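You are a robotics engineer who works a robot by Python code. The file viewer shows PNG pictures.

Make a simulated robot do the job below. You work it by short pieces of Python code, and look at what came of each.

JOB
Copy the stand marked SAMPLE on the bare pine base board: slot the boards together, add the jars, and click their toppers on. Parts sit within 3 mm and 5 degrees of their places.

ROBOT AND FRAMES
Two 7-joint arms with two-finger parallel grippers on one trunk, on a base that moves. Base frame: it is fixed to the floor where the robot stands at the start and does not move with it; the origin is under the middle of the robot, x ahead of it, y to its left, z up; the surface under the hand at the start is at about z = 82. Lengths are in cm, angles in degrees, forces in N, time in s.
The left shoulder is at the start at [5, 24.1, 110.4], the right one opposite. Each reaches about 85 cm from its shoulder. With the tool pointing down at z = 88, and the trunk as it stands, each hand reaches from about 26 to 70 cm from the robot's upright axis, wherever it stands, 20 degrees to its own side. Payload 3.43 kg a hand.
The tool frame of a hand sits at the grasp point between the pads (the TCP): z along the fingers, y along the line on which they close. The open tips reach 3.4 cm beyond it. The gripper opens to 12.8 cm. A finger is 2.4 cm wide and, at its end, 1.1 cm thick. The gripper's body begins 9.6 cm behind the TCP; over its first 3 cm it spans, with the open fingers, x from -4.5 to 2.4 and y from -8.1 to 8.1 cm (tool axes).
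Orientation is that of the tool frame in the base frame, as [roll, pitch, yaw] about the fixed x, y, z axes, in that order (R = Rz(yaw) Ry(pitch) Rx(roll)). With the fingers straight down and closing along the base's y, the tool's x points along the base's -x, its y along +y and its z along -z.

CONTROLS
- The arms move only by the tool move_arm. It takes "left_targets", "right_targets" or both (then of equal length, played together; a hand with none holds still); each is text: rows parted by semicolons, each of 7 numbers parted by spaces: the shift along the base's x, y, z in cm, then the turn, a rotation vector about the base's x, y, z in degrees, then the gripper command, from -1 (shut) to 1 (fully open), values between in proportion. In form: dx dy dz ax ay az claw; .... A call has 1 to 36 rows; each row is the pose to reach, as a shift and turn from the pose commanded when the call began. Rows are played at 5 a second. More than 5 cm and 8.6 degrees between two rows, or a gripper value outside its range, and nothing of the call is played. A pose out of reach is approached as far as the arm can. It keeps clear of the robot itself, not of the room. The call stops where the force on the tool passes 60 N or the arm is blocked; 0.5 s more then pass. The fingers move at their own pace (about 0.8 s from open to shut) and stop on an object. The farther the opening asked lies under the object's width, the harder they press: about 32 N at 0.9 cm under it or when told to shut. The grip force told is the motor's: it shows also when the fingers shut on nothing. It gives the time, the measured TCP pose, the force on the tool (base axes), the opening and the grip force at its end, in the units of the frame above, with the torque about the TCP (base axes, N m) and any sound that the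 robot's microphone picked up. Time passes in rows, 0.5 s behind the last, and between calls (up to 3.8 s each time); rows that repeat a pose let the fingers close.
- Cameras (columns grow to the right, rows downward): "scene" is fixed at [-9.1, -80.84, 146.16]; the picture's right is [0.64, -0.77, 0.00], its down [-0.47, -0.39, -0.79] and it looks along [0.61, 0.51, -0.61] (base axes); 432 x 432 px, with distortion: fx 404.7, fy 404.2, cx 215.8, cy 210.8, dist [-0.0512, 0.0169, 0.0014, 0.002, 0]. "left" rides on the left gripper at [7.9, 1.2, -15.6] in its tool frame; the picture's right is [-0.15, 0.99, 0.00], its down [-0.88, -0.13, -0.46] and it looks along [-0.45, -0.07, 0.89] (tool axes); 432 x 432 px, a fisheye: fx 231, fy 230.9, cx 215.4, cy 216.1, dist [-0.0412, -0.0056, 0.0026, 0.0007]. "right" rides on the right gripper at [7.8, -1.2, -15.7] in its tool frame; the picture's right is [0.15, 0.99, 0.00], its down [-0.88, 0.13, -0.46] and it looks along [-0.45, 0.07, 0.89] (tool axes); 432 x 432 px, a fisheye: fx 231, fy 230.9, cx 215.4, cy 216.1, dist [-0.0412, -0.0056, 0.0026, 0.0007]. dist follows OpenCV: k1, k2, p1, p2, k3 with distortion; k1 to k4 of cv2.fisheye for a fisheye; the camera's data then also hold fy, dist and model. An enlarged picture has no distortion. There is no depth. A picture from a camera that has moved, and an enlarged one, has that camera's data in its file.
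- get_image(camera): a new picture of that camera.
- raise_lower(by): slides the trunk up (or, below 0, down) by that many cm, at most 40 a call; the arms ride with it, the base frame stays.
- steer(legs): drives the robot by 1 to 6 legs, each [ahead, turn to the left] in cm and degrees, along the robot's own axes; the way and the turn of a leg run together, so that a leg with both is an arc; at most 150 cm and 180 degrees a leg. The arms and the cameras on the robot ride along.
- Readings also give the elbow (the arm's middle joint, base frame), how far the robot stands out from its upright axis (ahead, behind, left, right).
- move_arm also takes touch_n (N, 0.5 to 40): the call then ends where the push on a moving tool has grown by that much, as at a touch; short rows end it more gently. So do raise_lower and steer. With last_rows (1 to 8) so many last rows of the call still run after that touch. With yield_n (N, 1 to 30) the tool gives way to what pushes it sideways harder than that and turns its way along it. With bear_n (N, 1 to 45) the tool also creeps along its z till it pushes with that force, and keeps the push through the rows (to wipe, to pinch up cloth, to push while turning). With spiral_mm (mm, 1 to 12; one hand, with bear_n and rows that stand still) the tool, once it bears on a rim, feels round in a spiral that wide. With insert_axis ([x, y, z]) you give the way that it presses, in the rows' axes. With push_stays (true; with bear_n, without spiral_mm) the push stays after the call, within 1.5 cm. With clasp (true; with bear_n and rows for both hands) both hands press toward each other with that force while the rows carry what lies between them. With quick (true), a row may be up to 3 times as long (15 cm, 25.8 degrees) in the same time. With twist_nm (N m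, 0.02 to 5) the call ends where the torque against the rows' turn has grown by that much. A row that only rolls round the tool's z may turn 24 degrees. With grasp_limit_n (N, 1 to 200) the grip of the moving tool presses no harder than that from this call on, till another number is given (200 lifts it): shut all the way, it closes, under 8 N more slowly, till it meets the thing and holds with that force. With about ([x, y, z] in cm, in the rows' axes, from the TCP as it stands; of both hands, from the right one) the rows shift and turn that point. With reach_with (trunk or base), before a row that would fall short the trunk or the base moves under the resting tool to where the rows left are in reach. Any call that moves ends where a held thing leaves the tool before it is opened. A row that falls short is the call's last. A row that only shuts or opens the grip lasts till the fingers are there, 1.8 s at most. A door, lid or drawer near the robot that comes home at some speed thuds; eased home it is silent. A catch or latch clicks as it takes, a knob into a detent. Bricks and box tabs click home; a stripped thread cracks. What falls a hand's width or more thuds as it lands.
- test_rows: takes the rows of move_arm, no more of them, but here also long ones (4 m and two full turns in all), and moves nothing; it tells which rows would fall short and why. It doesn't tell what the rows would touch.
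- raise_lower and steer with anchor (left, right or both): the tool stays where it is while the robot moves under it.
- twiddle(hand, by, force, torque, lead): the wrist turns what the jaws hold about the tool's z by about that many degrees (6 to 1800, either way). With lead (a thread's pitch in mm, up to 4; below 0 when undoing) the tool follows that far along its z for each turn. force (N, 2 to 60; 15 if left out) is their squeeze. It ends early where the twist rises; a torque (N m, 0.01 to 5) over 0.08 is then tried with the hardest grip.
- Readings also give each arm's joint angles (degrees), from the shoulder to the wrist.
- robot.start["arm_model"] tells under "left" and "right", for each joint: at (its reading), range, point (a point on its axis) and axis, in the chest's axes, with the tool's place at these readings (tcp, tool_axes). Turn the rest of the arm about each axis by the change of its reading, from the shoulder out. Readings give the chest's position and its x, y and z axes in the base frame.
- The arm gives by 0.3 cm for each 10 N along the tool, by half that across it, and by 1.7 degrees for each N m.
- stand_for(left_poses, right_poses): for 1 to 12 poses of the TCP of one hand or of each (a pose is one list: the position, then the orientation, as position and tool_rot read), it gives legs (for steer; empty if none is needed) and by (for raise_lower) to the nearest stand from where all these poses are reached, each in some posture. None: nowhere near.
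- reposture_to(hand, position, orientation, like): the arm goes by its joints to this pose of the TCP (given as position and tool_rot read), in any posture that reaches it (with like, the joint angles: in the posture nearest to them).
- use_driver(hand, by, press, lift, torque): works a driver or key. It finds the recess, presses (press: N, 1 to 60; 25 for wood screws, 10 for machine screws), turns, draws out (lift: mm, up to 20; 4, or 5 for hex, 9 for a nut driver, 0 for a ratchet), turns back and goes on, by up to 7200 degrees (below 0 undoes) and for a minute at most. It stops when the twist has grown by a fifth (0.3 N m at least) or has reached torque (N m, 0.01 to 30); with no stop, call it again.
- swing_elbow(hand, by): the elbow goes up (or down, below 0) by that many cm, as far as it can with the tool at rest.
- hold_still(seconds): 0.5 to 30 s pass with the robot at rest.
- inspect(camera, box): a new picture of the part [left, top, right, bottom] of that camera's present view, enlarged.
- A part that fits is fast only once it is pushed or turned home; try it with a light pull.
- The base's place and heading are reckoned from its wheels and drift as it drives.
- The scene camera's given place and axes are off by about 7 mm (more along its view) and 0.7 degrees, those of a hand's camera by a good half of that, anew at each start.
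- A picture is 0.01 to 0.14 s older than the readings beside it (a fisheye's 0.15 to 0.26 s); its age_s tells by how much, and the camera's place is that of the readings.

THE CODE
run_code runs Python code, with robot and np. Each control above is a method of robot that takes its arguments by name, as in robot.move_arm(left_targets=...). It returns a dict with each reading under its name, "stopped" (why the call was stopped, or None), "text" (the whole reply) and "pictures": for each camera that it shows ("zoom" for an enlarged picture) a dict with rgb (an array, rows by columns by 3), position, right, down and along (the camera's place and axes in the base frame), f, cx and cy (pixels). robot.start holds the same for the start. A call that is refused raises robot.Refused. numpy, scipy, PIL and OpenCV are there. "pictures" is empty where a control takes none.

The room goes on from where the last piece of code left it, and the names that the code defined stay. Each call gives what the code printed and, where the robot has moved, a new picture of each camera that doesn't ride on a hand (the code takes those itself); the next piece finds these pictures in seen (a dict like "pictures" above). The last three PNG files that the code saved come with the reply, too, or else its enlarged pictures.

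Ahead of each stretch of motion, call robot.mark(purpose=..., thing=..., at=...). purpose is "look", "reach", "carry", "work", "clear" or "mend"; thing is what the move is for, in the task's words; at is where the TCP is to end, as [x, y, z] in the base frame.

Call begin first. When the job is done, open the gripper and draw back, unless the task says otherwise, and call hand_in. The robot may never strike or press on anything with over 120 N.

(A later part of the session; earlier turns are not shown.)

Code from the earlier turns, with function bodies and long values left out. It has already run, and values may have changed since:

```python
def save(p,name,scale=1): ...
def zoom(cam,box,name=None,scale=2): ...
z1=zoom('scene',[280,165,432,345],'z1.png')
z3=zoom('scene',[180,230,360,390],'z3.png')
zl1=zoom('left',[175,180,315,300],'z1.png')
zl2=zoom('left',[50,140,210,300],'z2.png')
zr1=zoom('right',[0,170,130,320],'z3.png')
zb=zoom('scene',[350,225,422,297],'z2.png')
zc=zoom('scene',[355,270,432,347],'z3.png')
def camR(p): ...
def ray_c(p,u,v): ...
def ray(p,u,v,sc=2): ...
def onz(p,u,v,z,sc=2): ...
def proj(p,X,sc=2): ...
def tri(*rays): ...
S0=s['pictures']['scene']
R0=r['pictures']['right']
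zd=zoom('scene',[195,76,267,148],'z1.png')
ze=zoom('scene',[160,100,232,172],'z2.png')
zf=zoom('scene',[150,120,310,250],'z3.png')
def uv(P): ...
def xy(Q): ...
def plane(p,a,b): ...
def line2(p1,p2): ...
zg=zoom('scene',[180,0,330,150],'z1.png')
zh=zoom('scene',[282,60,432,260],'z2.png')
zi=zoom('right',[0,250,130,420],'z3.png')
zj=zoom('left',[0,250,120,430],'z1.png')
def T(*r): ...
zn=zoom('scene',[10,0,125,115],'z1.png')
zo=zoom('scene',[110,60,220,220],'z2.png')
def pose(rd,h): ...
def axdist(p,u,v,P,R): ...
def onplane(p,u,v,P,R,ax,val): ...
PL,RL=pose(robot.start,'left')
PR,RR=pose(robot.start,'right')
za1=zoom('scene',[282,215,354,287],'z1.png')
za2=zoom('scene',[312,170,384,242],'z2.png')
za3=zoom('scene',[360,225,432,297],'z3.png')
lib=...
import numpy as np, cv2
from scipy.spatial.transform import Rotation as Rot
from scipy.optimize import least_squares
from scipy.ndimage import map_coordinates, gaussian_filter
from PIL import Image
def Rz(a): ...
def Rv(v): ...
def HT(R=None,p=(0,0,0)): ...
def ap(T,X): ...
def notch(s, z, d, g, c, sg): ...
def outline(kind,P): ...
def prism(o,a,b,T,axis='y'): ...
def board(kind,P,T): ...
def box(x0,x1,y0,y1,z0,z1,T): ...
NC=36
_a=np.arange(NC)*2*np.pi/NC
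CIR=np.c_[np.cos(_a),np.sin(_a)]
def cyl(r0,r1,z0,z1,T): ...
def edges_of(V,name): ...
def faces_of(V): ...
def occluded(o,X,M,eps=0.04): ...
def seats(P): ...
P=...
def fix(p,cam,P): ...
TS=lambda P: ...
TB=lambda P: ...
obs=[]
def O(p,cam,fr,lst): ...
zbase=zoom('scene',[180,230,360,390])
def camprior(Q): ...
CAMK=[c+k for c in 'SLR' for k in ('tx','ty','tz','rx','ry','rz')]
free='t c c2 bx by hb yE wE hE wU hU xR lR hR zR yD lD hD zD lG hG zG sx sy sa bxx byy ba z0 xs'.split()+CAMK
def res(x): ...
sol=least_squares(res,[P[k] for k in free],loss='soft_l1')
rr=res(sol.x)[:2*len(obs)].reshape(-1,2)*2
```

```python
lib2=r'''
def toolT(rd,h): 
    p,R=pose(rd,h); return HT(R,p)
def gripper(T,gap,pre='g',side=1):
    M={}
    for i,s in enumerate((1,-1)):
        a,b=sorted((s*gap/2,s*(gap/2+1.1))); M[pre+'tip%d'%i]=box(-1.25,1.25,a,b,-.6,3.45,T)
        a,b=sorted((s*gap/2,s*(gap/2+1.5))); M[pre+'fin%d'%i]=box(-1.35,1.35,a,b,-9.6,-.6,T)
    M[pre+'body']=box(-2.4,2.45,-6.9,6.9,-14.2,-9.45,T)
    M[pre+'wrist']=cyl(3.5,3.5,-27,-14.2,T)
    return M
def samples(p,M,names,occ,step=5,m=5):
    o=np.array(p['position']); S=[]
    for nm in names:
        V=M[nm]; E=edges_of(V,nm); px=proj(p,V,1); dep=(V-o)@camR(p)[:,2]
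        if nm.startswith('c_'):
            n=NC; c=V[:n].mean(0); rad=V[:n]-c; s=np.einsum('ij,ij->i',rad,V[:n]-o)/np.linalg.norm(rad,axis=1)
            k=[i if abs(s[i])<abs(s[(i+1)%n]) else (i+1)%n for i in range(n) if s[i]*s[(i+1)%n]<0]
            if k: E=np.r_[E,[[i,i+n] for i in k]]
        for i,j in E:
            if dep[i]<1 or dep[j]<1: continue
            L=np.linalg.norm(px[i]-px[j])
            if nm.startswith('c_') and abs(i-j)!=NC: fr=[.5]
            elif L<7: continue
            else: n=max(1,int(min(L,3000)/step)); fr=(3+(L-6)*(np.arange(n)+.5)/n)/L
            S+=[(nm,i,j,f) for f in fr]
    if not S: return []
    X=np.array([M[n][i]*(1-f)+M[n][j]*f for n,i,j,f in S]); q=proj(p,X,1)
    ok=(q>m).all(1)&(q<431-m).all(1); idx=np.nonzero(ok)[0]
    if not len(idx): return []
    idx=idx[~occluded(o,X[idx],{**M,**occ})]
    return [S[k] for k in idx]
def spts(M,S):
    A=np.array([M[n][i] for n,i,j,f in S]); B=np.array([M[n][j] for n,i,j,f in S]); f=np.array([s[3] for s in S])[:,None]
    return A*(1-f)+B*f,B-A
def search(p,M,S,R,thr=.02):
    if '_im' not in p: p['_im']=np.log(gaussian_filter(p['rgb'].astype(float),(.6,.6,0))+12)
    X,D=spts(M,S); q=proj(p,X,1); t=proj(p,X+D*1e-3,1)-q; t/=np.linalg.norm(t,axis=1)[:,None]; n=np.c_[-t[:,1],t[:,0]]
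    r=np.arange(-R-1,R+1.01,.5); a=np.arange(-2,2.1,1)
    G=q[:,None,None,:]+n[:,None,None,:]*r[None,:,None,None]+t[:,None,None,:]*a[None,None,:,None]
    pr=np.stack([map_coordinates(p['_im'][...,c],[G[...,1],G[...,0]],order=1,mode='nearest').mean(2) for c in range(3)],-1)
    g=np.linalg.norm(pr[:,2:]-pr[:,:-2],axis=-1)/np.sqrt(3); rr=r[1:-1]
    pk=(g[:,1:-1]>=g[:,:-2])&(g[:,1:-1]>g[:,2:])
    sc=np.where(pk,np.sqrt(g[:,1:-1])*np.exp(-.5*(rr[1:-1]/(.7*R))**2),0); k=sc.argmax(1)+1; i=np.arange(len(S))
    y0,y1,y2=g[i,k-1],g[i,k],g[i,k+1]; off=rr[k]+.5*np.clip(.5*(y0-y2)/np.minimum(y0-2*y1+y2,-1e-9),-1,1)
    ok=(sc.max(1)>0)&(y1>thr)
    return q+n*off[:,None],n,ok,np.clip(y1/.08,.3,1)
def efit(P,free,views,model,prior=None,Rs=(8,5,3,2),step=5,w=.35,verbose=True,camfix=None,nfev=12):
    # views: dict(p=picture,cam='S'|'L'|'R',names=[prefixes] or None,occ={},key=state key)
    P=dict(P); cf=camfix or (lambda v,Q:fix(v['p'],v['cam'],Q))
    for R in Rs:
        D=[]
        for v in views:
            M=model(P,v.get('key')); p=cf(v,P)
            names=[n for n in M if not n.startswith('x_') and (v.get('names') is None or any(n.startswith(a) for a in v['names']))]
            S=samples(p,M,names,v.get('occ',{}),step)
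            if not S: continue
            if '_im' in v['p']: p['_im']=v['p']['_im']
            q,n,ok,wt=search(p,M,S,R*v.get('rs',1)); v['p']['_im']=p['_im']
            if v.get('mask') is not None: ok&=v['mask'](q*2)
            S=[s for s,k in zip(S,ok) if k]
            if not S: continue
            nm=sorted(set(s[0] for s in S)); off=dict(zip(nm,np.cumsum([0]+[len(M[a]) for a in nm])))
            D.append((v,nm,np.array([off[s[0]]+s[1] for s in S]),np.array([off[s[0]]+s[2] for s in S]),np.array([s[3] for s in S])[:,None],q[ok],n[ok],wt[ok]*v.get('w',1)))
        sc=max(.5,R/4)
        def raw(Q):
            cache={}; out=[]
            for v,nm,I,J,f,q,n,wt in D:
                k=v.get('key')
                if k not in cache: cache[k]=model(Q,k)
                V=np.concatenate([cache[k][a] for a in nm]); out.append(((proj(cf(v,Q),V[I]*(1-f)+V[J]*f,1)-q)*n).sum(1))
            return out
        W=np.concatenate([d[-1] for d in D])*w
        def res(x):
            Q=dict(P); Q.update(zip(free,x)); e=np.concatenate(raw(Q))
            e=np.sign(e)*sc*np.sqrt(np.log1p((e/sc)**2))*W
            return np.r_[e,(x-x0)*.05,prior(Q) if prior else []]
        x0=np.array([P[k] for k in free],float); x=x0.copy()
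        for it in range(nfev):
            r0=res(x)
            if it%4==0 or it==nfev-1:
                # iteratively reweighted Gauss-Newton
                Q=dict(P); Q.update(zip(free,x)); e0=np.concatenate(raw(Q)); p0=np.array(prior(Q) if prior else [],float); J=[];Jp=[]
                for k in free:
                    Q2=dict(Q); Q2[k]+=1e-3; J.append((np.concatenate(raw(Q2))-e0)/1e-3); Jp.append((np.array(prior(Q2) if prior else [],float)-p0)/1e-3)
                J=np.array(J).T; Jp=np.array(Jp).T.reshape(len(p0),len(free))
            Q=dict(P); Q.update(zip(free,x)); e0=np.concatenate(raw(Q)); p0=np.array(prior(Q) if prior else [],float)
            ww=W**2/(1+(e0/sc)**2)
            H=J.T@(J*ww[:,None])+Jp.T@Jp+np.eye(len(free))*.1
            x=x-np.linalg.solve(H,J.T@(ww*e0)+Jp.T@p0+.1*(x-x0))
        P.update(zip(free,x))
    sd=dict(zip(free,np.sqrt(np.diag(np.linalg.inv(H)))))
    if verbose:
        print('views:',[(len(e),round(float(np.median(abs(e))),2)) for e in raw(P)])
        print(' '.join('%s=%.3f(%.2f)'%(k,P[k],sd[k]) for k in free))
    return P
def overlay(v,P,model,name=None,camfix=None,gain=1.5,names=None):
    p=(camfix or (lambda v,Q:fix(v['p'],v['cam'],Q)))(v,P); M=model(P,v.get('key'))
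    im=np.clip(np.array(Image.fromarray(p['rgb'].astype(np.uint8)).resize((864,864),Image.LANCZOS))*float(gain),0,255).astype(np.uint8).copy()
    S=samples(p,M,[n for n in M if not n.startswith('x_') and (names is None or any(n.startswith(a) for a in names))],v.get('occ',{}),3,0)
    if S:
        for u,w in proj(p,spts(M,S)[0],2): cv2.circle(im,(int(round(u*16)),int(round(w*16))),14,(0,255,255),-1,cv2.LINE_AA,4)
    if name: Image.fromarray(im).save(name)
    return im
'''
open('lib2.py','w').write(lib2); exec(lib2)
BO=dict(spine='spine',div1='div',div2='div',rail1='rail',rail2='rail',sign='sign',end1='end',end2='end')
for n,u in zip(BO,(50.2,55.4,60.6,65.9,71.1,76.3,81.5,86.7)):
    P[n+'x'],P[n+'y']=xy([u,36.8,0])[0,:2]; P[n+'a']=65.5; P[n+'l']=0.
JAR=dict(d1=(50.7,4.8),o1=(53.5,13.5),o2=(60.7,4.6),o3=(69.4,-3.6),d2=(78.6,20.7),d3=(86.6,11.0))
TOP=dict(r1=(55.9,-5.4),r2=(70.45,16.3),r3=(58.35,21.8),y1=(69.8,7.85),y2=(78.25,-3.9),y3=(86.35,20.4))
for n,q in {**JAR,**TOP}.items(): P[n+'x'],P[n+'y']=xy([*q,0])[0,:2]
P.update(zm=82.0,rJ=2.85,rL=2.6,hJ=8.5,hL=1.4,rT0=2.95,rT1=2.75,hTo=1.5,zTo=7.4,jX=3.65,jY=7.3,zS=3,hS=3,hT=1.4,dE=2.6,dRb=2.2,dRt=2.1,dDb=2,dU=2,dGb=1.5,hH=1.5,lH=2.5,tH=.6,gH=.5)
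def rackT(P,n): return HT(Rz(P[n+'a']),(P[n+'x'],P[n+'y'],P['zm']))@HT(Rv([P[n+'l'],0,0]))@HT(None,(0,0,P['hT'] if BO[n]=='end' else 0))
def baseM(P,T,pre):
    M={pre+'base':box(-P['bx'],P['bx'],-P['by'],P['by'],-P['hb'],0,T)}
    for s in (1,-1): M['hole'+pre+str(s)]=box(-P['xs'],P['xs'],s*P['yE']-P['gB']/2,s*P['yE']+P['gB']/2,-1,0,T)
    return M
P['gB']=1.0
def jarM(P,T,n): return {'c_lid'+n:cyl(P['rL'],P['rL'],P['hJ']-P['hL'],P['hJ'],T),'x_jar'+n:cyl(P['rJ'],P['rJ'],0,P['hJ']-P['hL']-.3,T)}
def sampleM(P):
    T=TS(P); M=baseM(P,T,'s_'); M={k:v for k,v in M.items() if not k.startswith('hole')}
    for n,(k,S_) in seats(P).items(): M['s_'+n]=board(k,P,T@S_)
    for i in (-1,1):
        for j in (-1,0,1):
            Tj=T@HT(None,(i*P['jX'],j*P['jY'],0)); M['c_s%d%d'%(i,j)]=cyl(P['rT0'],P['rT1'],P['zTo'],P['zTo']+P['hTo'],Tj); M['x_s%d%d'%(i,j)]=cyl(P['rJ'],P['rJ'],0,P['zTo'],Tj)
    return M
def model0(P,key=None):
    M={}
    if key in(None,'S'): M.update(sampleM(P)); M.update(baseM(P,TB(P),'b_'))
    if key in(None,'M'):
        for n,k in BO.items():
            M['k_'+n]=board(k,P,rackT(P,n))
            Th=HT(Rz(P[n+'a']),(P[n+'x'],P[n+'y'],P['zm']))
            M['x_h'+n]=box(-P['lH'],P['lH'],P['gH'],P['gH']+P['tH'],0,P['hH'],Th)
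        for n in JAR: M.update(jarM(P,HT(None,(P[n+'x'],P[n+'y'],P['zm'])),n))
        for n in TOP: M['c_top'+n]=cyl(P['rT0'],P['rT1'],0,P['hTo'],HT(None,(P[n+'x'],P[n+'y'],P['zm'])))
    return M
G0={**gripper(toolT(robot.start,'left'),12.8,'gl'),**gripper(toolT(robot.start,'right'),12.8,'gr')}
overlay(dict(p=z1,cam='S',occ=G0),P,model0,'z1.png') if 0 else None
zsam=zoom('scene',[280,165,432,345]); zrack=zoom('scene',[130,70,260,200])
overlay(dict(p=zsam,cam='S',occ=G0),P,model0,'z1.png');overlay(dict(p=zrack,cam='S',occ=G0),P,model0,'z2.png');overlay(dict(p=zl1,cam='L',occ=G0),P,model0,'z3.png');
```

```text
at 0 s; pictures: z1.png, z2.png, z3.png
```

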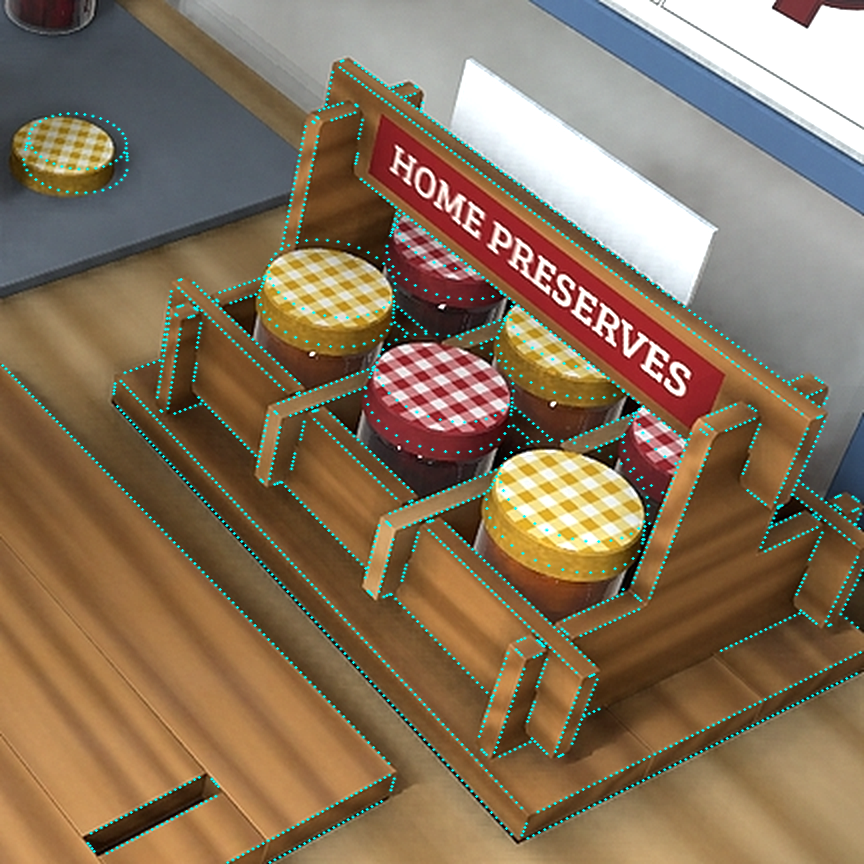

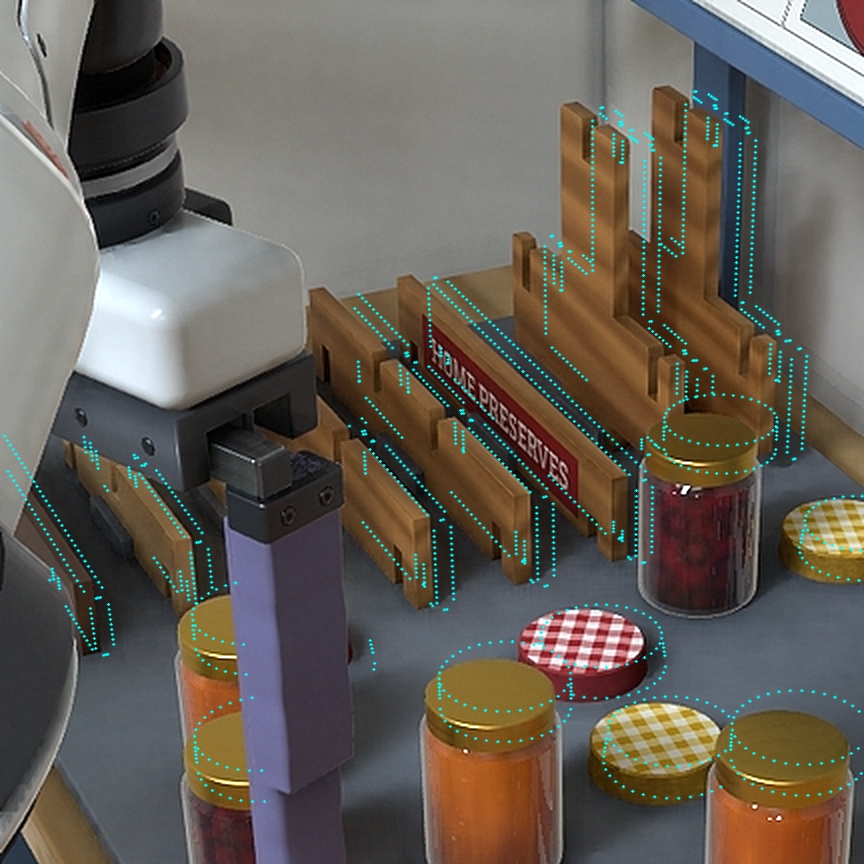

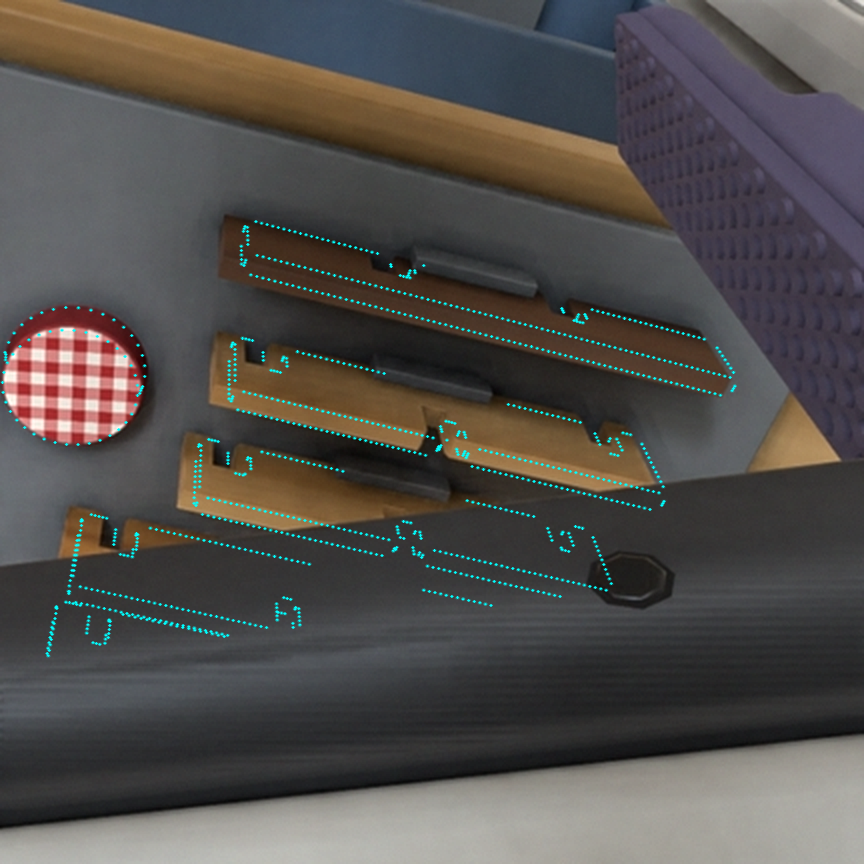

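```python
K=lambda n:(lambda Q:rackT(Q,n))
O(zd,'S',K('end1'),[('wU-c2,t/2,hU',(238,110)),('-wU+c2,t/2,hU',(326,174)),('-wU,t/2,hE',(329,496)),('-wE,t/2,hE',(429,581)),('wE,t/2,hE',(147,346)),('-xR+g/2,t/2,hE-dE',(392,635)),('-wT,t/2,-hT',(328,738)),('wE,t/2,0',(151,531)),('g/2,t/2,hU-dU',(274,208))])
O(zd,'S',K('end2'),[('wU-c2,t/2,hU',(403,81)),('-wU+c2,t/2,hU',(496,143)),('-wU,t/2,hE',(492,459)),('-wE,t/2,hE',(597,545)),('-wE,-t/2,0',(615,739))])
O(ze,'S',K('sign'),[('lG,t/2,hG',(356,136)),('-lG,t/2,hG',(746,501)),('-lG,t/2,0',(744,652)),('-yE+g/2,t/2,dGb',(701,562))])
O(ze,'S',K('rail2'),[('lR,t/2,hR',(195,159)),('-lR,t/2,hR',(567,531)),('-lR,t/2,0',(569,694)),('-yE+g/2,t/2,dRb',(528,575)),('-yD+g/2,t/2,hR-dRt',(416,444))])
O(ze,'S',K('rail1'),[('-lR,t/2,hR',(384,574)),('-lR,t/2,0',(390,738)),('-yE+g/2,t/2,dRb',(350,619))])
O(zl1,'L',K('spine'),[('-lS,t/2,0',(225,215)),('lS,t/2,0',(703,331)),('-lS,-t/2,hS',(219,277)),('lS,-t/2,hS',(722,396))])
O(zl1,'L',K('div1'),[('-lD,t/2,0',(214,333)),('-lD,-t/2,hD',(210,404)),('lD,t/2,0',(627,425))])
O(zl1,'L',K('div2'),[('-lD,t/2,0',(186,432)),('-lD,-t/2,hD',(177,508))])
O(zl1,'L',K('rail1'),[('-lR,t/2,0',(70,506))])
O(zrack,'S',K('div1'),[('-lD,t/2,hD',(173,543)),('-lD,-t/2,hD',(191,537))])
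W_=lambda Q:np.eye(4)
for n,q in dict(o2=(289,373),o3=(529,415),d2=(462,162),d3=(675,206)).items(): O(zf,'S',W_,[(f'{n}x,{n}y,zm+hJ',q)])
O(zl2,'L',W_,[('d1x,d1y,zm+hJ',(386,327)),('r1x,r1y,zm+hTo',(238,316)),('r3x,r3y,zm+hTo',(767,486)),('o1x,o1y,zm',(618,362))])
O(zl1,'L',W_,[('r3x,r3y,zm+hTo',(72,385))])
O(R0,'R',W_,[('d1x,d1y,zm+hJ',(556,523)),('r1x,r1y,zm+hTo',(435,477))])
for n,q in dict(r1=(285,622),r2=(365,330),y1=(424,408),y2=(680,484),y3=(577,238)).items(): O(zf,'S',W_,[(f'{n}x,{n}y,zm+hTo',q)])
free='t c c2 bx by hb yE wE hE wU hU xR lR hR zR yD lD hD zD lG hG zG sx sy sa bxx byy ba z0 xs dE wT hT dU dGb dRb dRt lS hS zm hJ'.split()+CAMK+[n+k for n in BO for k in 'xya']+[n+k for n in list(JAR)+list(TOP) for k in 'xy']
def res2(x):
    Q=dict(P); Q.update(zip(free,x)); return np.r_[res(x),[(Q[n+'a']-Q['rail2a'])/.3 for n in BO],(Q['zm']-82)/.4,(Q['z0']-Q['hb']-Q['zm']+.4)/.3]
sol=least_squares(res2,[P[k] for k in free],loss='soft_l1',max_nfev=25)
P.update(zip(free,sol.x)); print({k:round(float(P[k]),2) for k in free})
rr=res(sol.x)[:2*len(obs)].reshape(-1,2)*2
for o_,e in zip(obs,rr):
    if np.hypot(*e)>3.5: print(o_[5],o_[1],e)
for n in list(BO)+list(JAR)+list(TOP): print(n,uv([P[n+'x'],P[n+'y'],0])[0,:2],end='; ')
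overlay(dict(p=zf,cam='S',occ=G0),P,model0,'z1.png');overlay(dict(p=zrack,cam='S',occ=G0),P,model0,'z2.png');overlay(dict(p=zl1,cam='L',occ=G0),P,model0,'z3.png');
```

```text
{'t': 0.85, 'c': 0.12, 'c2': 0.19, 'bx': 9.48, 'by': 13.96, 'hb': 1.67, 'yE': 10.93, 'wE': 8.96, 'hE': 5.98, 'wU': 2.95, 'hU': 14.97, 'xR': 7.3, 'lR': 12.94, 'hR': 4.75, 'zR': 1.22, 'yD': 3.63, 'lD': 8.99, 'hD': 4.13, 'zD': 1.9, 'lG': 12.94, 'hG': 4.45, 'zG': 11.52, 'sx': 57.75, 'sy': -65.18, 'sa': -23.6, 'bxx': 38.18, 'byy': -52.99, 'ba': -20.68, 'z0': 83.03, 'xs': 2.96, 'dE': 2.51, 'wT': 2.96, 'hT': 1.4, 'dU': 2.0, 'dGb': 1.46, 'dRb': 2.25, 'dRt': 1.99, 'lS': 10.06, 'hS': 3.6, 'zm': 82.33, 'hJ': 7.62, 'Stx': 0.74, 'Sty': 0.42, 'Stz': 0.51, 'Srx': 0.06, 'Sry': -0.51, 'Srz': 0.02, 'Ltx': 0.18, 'Lty': -0.15, 'Ltz': -0.03, 'Lrx': 0.04, 'Lry': 0.13, 'Lrz': 0.17, 'Rtx': -0.11, 'Rty': 0.05, 'Rtz': -0.08, 'Rrx': 0.08, 'Rry': -0.21, 'Rrz': 0.22, 'spinex': 60.3, 'spiney': 12.2, 'spinea': 66.52, 'div1x': 64.94, 'div1y': 10.09, 'div1a': 66.6, 'div2x': 69.64, 'div2y': 8.03, 'div2a': 66.4, 'rail1x': 74.29, 'rail1y': 6.0, 'rail1a': 66.38, 'rail2x': 78.95, 'rail2y': 3.96, 'rail2a': 66.4, 'signx': 83.59, 'signy': 1.87, 'signa': 66.33, 'end1x': 88.45, 'end1y': 0.02, 'end1a': 66.3, 'end2x': 93.1, 'end2y': -2.04, 'end2a': 66.32, 'd1x': 47.5, 'd1y': -17.47, 'o1x': 53.67, 'o1y': -10.71, 'o2x': 56.6, 'o2y': -21.28, 'o3x': 61.03, 'o3y': -32.27, 'd2x': 79.26, 'd2y': -13.98, 'd3x': 82.52, 'd3y': -26.01, 'r1x': 47.81, 'r1y': -28.63, 'r2x': 69.73, 'r2y': -14.92, 'r3x': 61.72, 'r3y': -3.98, 'y1x': 65.73, 'y1y': -22.3, 'y2x': 68.5, 'y2y': -36.29, 'y3x': 85.58, 'y3y': -17.74}
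-bx,by,0 S [-1.2  -3.42]
-wE,yE+t/2,0 S [0.28 4.88]
-wU+c2,-yE-t/2,hU S [3.78 0.15]
-bx,by,0 R [1.54 5.89]
-bx,-by,0 R [-4.05  0.74]
spine [49.81 36.1 ]; div1 [54.9  36.11]; div2 [60.04 36.19]; rail1 [65.11 36.26]; rail2 [70.2  36.35]; sign [75.29 36.36]; end1 [80.47 36.7 ]; end2 [85.56 36.76]; d1 [50.46  3.8 ]; o1 [53.28 12.52]; o2 [60.33  4.11]; o3 [68.92 -4.06]; d2 [77.92 20.15]; d3 [85.88 10.55]; r1 [55.38 -6.23]; r2 [69.64 15.34]; r3 [57.82 21.97]; y1 [69.06  6.96]; y2 [77.38 -4.61]; y3 [85.23 19.35];
at 0 s; pictures: z1.png, z2.png, z3.png
```

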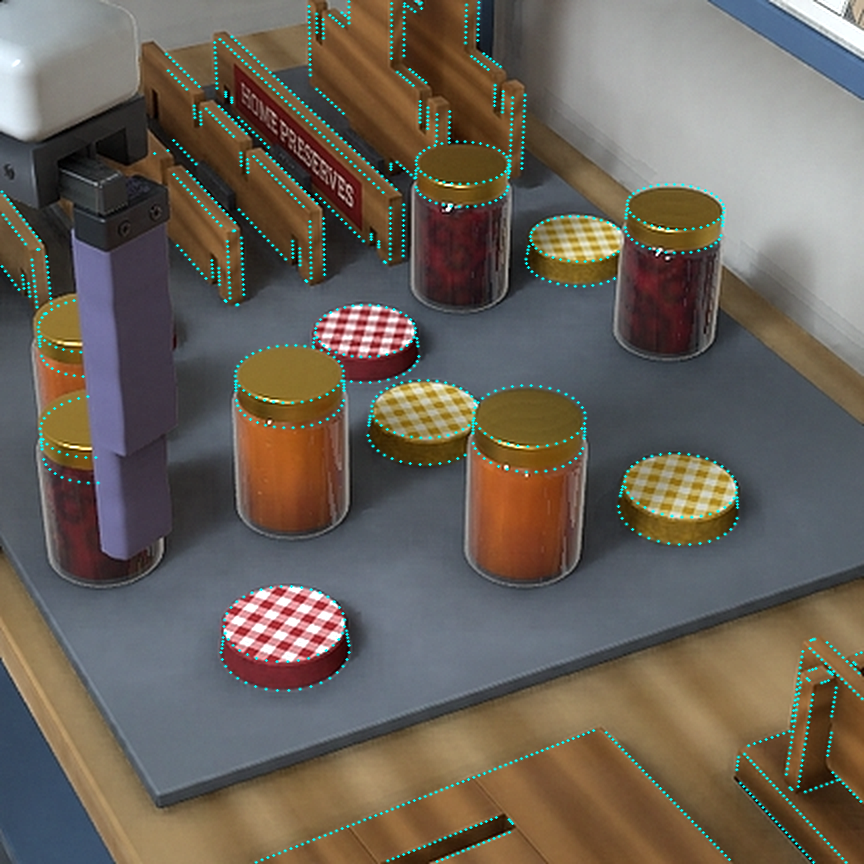

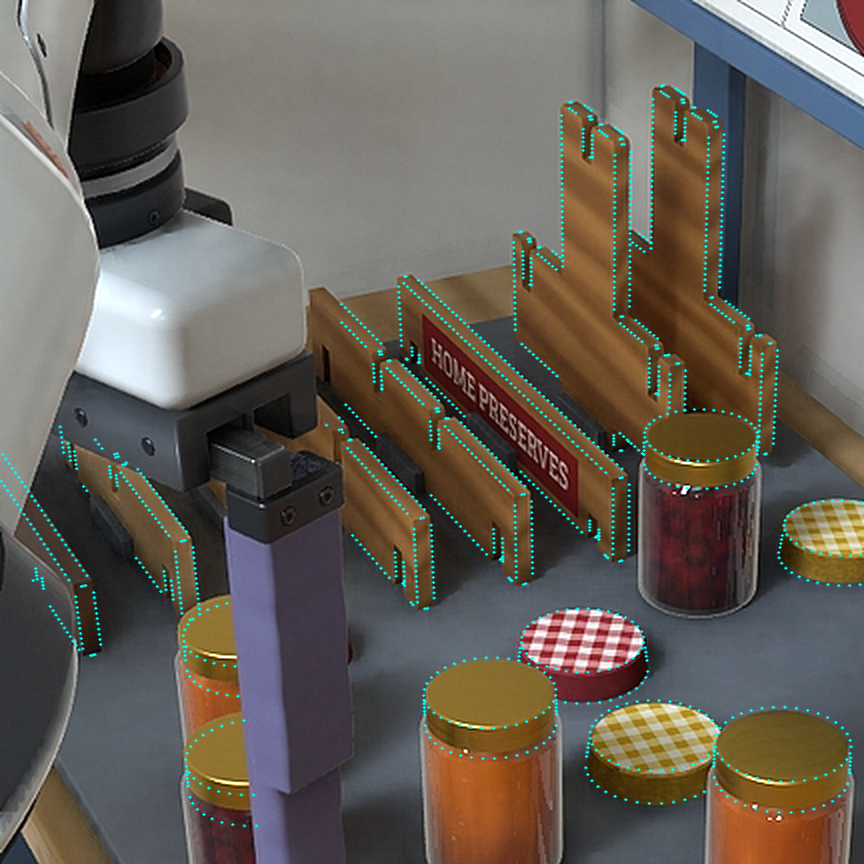

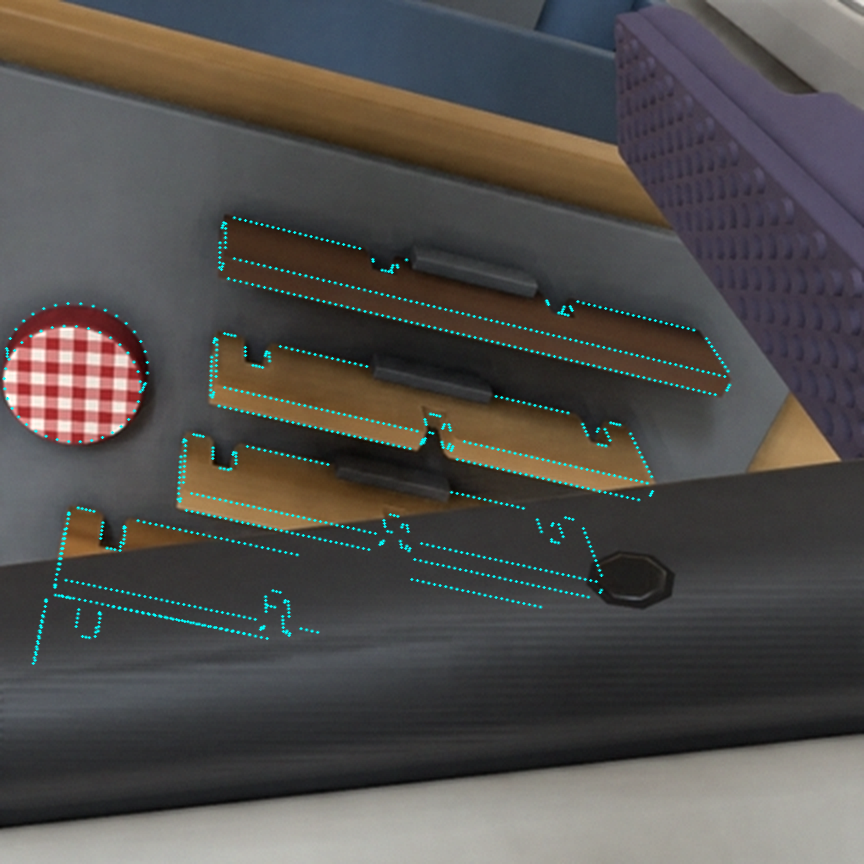

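```python
import time
TH=np.radians(-23.6)
def gripper(T,gap,pre='g',side=1):
    M={}
    for i,s in enumerate((1,-1)):
        a,b=sorted((s*(gap/2-.25),s*(gap/2+1.35))); M[pre+'tip%d'%i]=box(-1.55,1.55,a,b,-.6,3.8,T)
        a,b=sorted((s*(gap/2-.25),s*(gap/2+1.8))); M[pre+'fin%d'%i]=box(-1.65,1.65,a,b,-9.6,-.6,T)
    M[pre+'body']=box(-2.4,3.0,-7.2,7.2,-14.2,-9.3,T)
    M[pre+'wrist']=cyl(3.7,3.7,-27,-14.2,T)
    return M
G0={**gripper(toolT(robot.start,'left'),12.8,'gl'),**gripper(toolT(robot.start,'right'),12.8,'gr')}
def Z(cam,cx,cy,w): 
    x0=int(np.clip(round(cx-w/2),0,432-w)); y0=int(np.clip(round(cy-w/2),0,432-w))
    return robot.inspect(camera=cam,box=[x0,y0,x0+w,y0+w])['pictures']['zoom']
V0=[]
for p in (za1,za2,za3,zc,zb): V0.append(dict(p=p,cam='S',occ=G0,key='S'))
for c_ in [(222,268),(268,260),(305,330),(262,345)]: V0.append(dict(p=Z('scene',*c_,72),cam='S',occ=G0,key='S'))
for p in (zd,ze): V0.append(dict(p=p,cam='S',occ=G0,key='M'))
for c_ in [(215,205),(255,190),(260,155)]: V0.append(dict(p=Z('scene',*c_,72),cam='S',occ=G0,key='M'))
for c_ in [(232,235),(275,240),(95,195),(180,245)]: V0.append(dict(p=Z('left',*c_,72),cam='L',occ=G0,key='M'))
V0.append(dict(p=Z('left',30,175,80),cam='L',occ=G0,key='S'))
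V0.append(dict(p=Z('left',30,255,80),cam='L',occ=G0,key='S'))
for c_ in [(70,150),(150,185),(35,235)]: V0.append(dict(p=Z('right',*c_,80),cam='R',occ=G0,key='S'))
for c_ in [(250,245)]: V0.append(dict(p=Z('right',*c_,110),cam='R',occ=G0,key='M'))
P['zTo']=7.0; P['zS']=6-P['hS']; P['hTo']=1.4; P['hL']=1.3
SHAPE='t g c c2 gB bx by hb yE wE hE wU hU xR lR hR zR yD lD hD zD lG hG zG xs dE wT hT dU dGb dRb dRt dDb dDt dSb lS hS zS hJ rL hL rT0 rT1 hTo zTo jX jY'.split()
free='sx sy sa bxx byy ba z0 zm'.split()+SHAPE+CAMK+[n+k for n in BO for k in 'xya']+[n+k for n in list(JAR)+list(TOP) for k in 'xy']
def prior0(Q): return camprior(Q)+[(Q[n+'a']-Q['rail2a'])/.3 for n in BO]+[(Q['zm']-82.2)/.5]
t0=time.time(); P=efit(P,free,V0,model0,prior0,Rs=(7,4,2.5),step=8,nfev=4); print(time.time()-t0)
overlay(V0[0],P,model0,'z1.png');overlay(V0[10],P,model0,'z2.png');overlay(V0[14],P,model0,'z3.png');
```

```text
views: [(593, 0.24), (418, 0.27), (519, 0.25), (439, 0.26), (495, 0.21), (167, 0.17), (204, 0.2), (198, 0.09), (167, 0.06), (497, 0.28), (504, 0.21), (212, 0.17), (192, 0.18), (333, 0.3), (387, 0.25), (227, 0.26), (121, 0.2), (219, 0.21), (407, 0.25), (724, 0.26), (181, 0.14), (125, 0.06), (382, 0.26), (80, 0.28)]
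sx=57.540(0.24) sy=-65.094(0.27) sa=-23.666(0.15) bxx=38.103(0.19) byy=-52.972(0.22) ba=-20.702(0.15) z0=83.491(0.24) zm=82.719(0.24) t=0.877(0.01) g=0.983(0.02) c=0.141(0.02) c2=0.165(0.04) gB=0.943(0.02) bx=9.430(0.04) by=13.903(0.06) hb=1.737(0.02) yE=10.868(0.05) wE=8.902(0.04) hE=5.959(0.03) wU=2.900(0.02) hU=14.902(0.07) xR=7.239(0.04) lR=12.894(0.06) hR=4.725(0.03) zR=1.252(0.03) yD=3.623(0.02) lD=8.921(0.04) hD=4.118(0.04) zD=1.881(0.04) lG=12.891(0.06) hG=4.437(0.03) zG=11.488(0.06) xs=2.963(0.03) dE=2.452(0.06) wT=2.985(0.17) hT=1.353(0.12) dU=1.949(0.11) dGb=1.488(0.18) dRb=2.252(0.11) dRt=2.120(0.24) dDb=1.967(0.07) dDt=1.385(0.13) dSb=1.758(0.10) lS=9.949(0.07) hS=3.719(0.05) zS=2.280(0.06) hJ=7.530(0.09) rL=2.541(0.02) hL=1.102(0.03) rT0=2.962(0.02) rT1=2.760(0.01) hTo=1.413(0.02) zTo=6.889(0.04) jX=3.629(0.02) jY=7.246(0.03) Stx=0.629(0.26) Sty=0.286(0.21) Stz=0.657(0.35) Srx=0.129(0.04) Sry=-0.436(0.12) Srz=-0.019(0.09) Ltx=0.277(0.21) Lty=-0.020(0.18) Ltz=0.079(0.17) Lrx=-0.021(0.10) Lry=-0.133(0.09) Lrz=0.262(0.13) Rtx=-0.171(0.18) Rty=-0.177(0.17) Rtz=-0.211(0.17) Rrx=-0.118(0.11) Rry=-0.300(0.13) Rrz=-0.138(0.13) spinex=60.235(0.24) spiney=11.932(0.24) spinea=66.364(0.17) div1x=64.875(0.26) div1y=9.888(0.23) div1a=66.391(0.18) div2x=69.526(0.27) div2y=7.847(0.23) div2a=66.345(0.25) rail1x=74.179(0.29) rail1y=5.806(0.23) rail1a=66.347(0.31) rail2x=78.825(0.31) rail2y=3.787(0.24) rail2a=66.348(0.18) signx=83.459(0.32) signy=1.740(0.25) signa=66.330(0.18) end1x=88.318(0.39) end1y=-0.112(0.29) end1a=66.390(0.19) end2x=92.950(0.42) end2y=-2.162(0.30) end2a=66.387(0.24) d1x=47.595(0.19) d1y=-17.571(0.18) o1x=53.937(0.28) o1y=-10.594(0.21) o2x=56.539(0.23) o2y=-21.392(0.20) o3x=60.805(0.25) o3y=-32.415(0.21) d2x=78.925(0.32) d2y=-14.274(0.23) d3x=82.182(0.33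) d3y=-26.241(0.23) r1x=47.813(0.20) r1y=-28.668(0.18) r2x=69.669(0.26) r2y=-14.976(0.20) r3x=61.817(0.24) r3y=-4.095(0.20) y1x=65.628(0.25) y1y=-22.549(0.19) y2x=68.367(0.26) y2y=-36.334(0.21) y3x=85.666(0.32) y3y=-17.699(0.22)
27.263651609420776
at 0 s; pictures: z1.png, z2.png, z3.png
```

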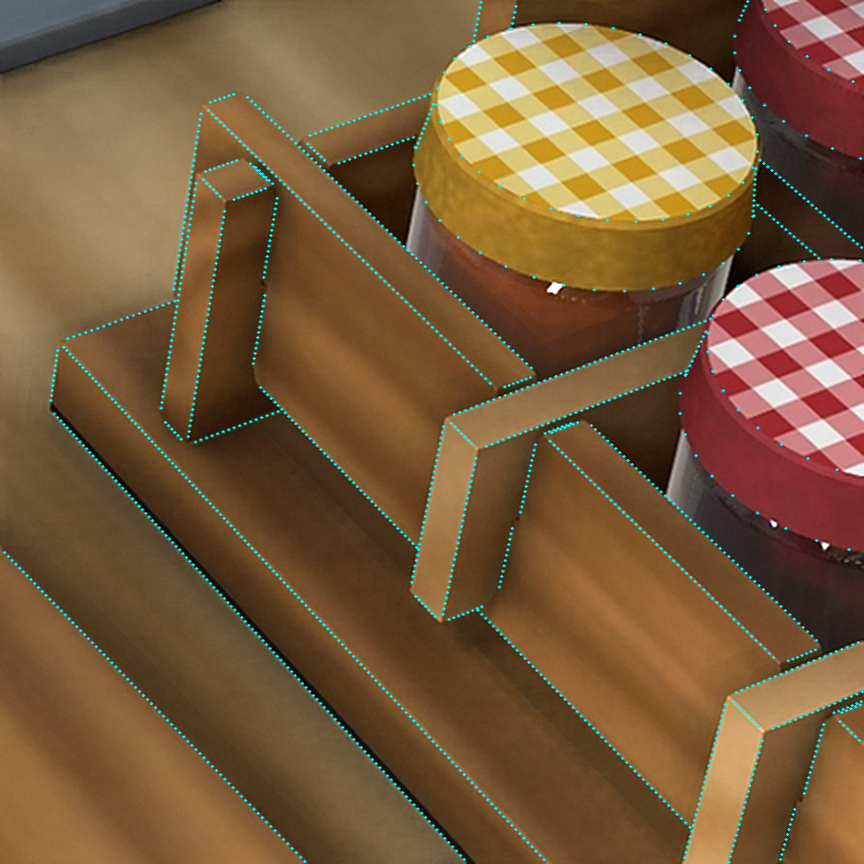

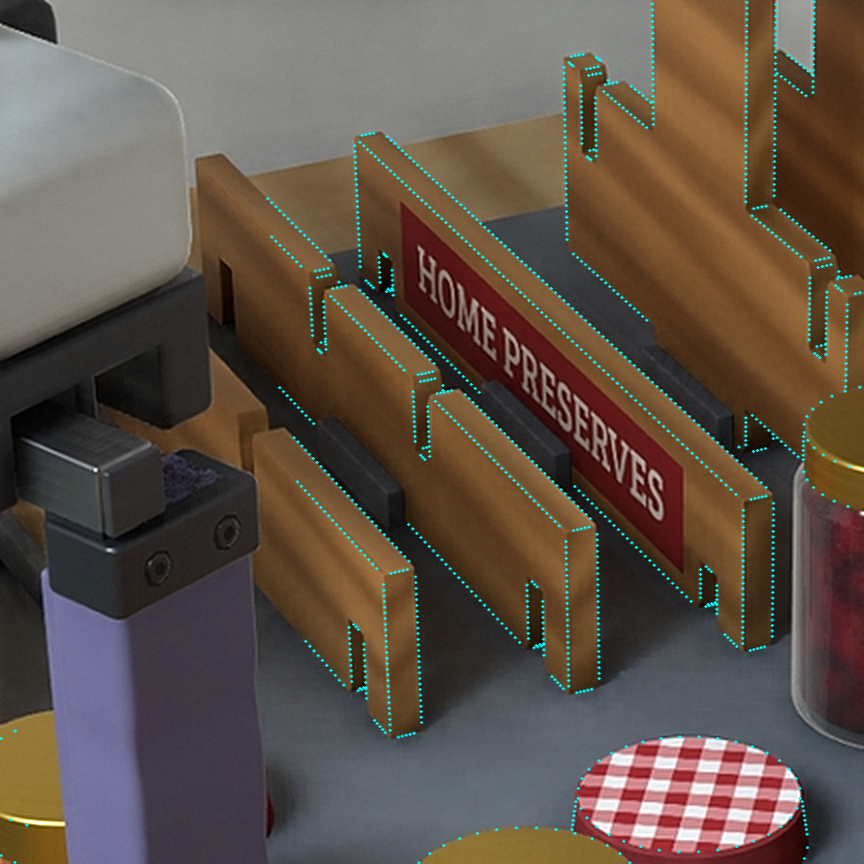

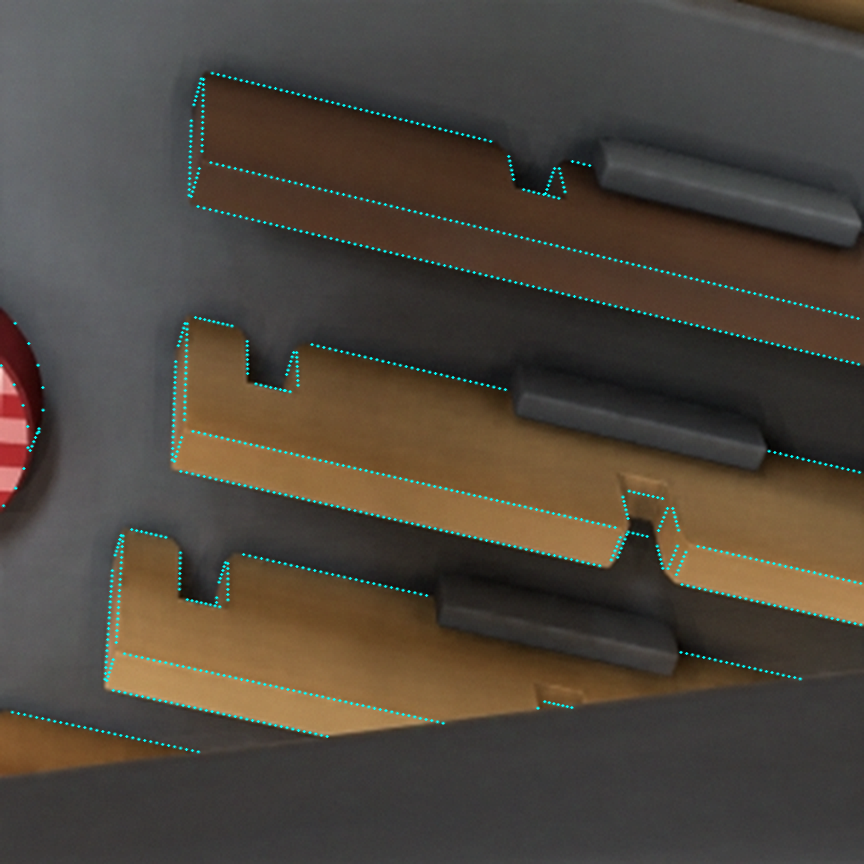

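```python
F=lambda p,c:fix(p,c,P)
X,d=line2(plane(F(zh,'S'),(0,95),(864,648)),plane(F(zr1,'R'),(0,657),(280,730))); print('ledge low edge',uv(X),uv(d))
X,d=line2(plane(F(zh,'S'),(0,95),(864,648)),plane(F(zj,'L'),(0,185),(412,238))); print('ledge low edge',uv(X),uv(d))
print('sheet bottom',T(ray(F(zh,'S'),683,458),ray(F(zi,'R'),252,283)))
print('washer',T(ray(F(zh,'S'),384,104),ray(F(zi,'R'),578,546),ray(F(zj,'L'),199,408)))
print('above',T(ray(F(zg,'S'),675,158),ray(F(zj,'L'),372,638)))
o,d=ray(F(zg,'S'),104,305); o=uv(o)[0]; d=uv(d)[0]; print('ledge left end',o+d*(79.5-o[0])/d[0])
for n in list(BO)+list(JAR)+list(TOP): print(n,uv([P[n+'x'],P[n+'y'],0])[0,:2],end='; ')
print('base',uv([P['bxx'],P['byy'],P['z0']]))
print('front',uv(np.array([onz(F(S0,'S'),*q,81.7) for q in [(357,540),(535,860),(860,720)]])))
lib3=r'''
AM=robot.start['arm_model']
def fk(h,q):
    m=AM[h]; T=np.eye(4); pts=[]; axs=[]
    for i in range(7):
        a=np.array(m['axis'][i]); a/=np.linalg.norm(a); p=np.array(m['point'][i])
        pts.append(ap(T,p)); axs.append(T[:3,:3]@a)
        R=cv2.Rodrigues(a*np.radians(q[i]-m['at'][i]))[0]; T=T@HT(R,p-R@p)
    R0=np.array(m['tool_axes']).T; u,s,vt=np.linalg.svd(R0)
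    return T@HT(u@vt,m['tcp']),np.array(pts),np.array(axs)
def ik(h,Tc,q0,n=60,bias=None):
    lo,hi=np.array(AM[h]['range']).T; q=np.array(q0,float)
    for it in range(n):
        T,pts,ax=fk(h,q); e=np.r_[Tc[:3,3]-T[:3,3],20*cv2.Rodrigues(Tc[:3,:3]@T[:3,:3].T)[0].ravel()]
        J=np.r_[np.cross(ax,T[:3,3]-pts).T,20*ax.T]; Jp=J.T@np.linalg.inv(J@J.T+np.eye(6)*1.)
        dq=np.degrees(Jp@e); mid=(lo+hi)/2; x=(q-mid)/((hi-lo)/2)
        g=-6*x**7 if bias is None else bias(q)
        if it<n-8: dq+=(np.eye(7)-Jp@J)@g
        dq*=min(1,15/max(abs(dq).max(),1e-9)); q=np.clip(q+dq,lo,hi)
    T,pts,ax=fk(h,q); err=np.linalg.norm(Tc[:3,3]-T[:3,3])+20*np.linalg.norm(cv2.Rodrigues(Tc[:3,:3]@T[:3,:3].T)[0])
    return q,err,pts
DOWN=np.array([[-1,0,0],[0,1,0],[0,0,-1.]])
def ori(yaw,tilt=0): 
    # yaw: heading of the hand (camera behind it); tilt: fingers swung forward
    return Rz(yaw)@Rv([0,-tilt,0])@DOWN
'''
open('lib3.py','w').write(lib3); exec(lib3)
print(fk('left',robot.start['left_joint angles'])[0])
```

```text
ledge low edge [[ 79.16 -20.32 107.09]] [[-0.  1.  0.]]
ledge low edge [[ 79.78  19.44 106.67]] [[ 0.01  1.   -0.01]]
sheet bottom (array([[ 79.34, -38.07, 109.85]]), [0.04, 0.04])
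washer (array([[ 81.47, -15.13, 116.55]]), [0.09, 0.1, 0.05])
above (array([[ 84.04,   1.68, 123.82]]), [0.0, 0.0])
ledge left end [ 79.5   48.85 106.96]
spine [50.42 35.05]; div1 [55.49 35.03]; div2 [60.57 35.02]; rail1 [65.65 35.02]; rail2 [70.72 35.03]; sign [75.78 35.01]; end1 [80.98 35.26]; end2 [86.04 35.23]; d1 [50.65  2.95]; o1 [53.67 11.89]; o2 [60.37  3.03]; o3 [68.7  -5.36]; d2 [78.04 18.52]; d3 [85.81  8.86]; r1 [55.29 -7.13]; r2 [69.84 14.17]; r3 [58.29 21.  ]; y1 [69.17  5.61]; y2 [77.19 -5.92]; y3 [85.59 18.08]; base [[ 56.12 -33.29  83.49]]
front [[ 44.55 -17.78  81.7 ]
 [ 43.99 -55.52  81.7 ]
 [ 76.06 -58.12  81.7 ]]
[[-1.   -0.    0.   43.77]
 [-0.    1.   -0.    5.21]
 [-0.   -0.   -1.    1.57]
 [ 0.    0.    0.    1.  ]]
at 0 s; pictures: none, as the robot has not moved
```

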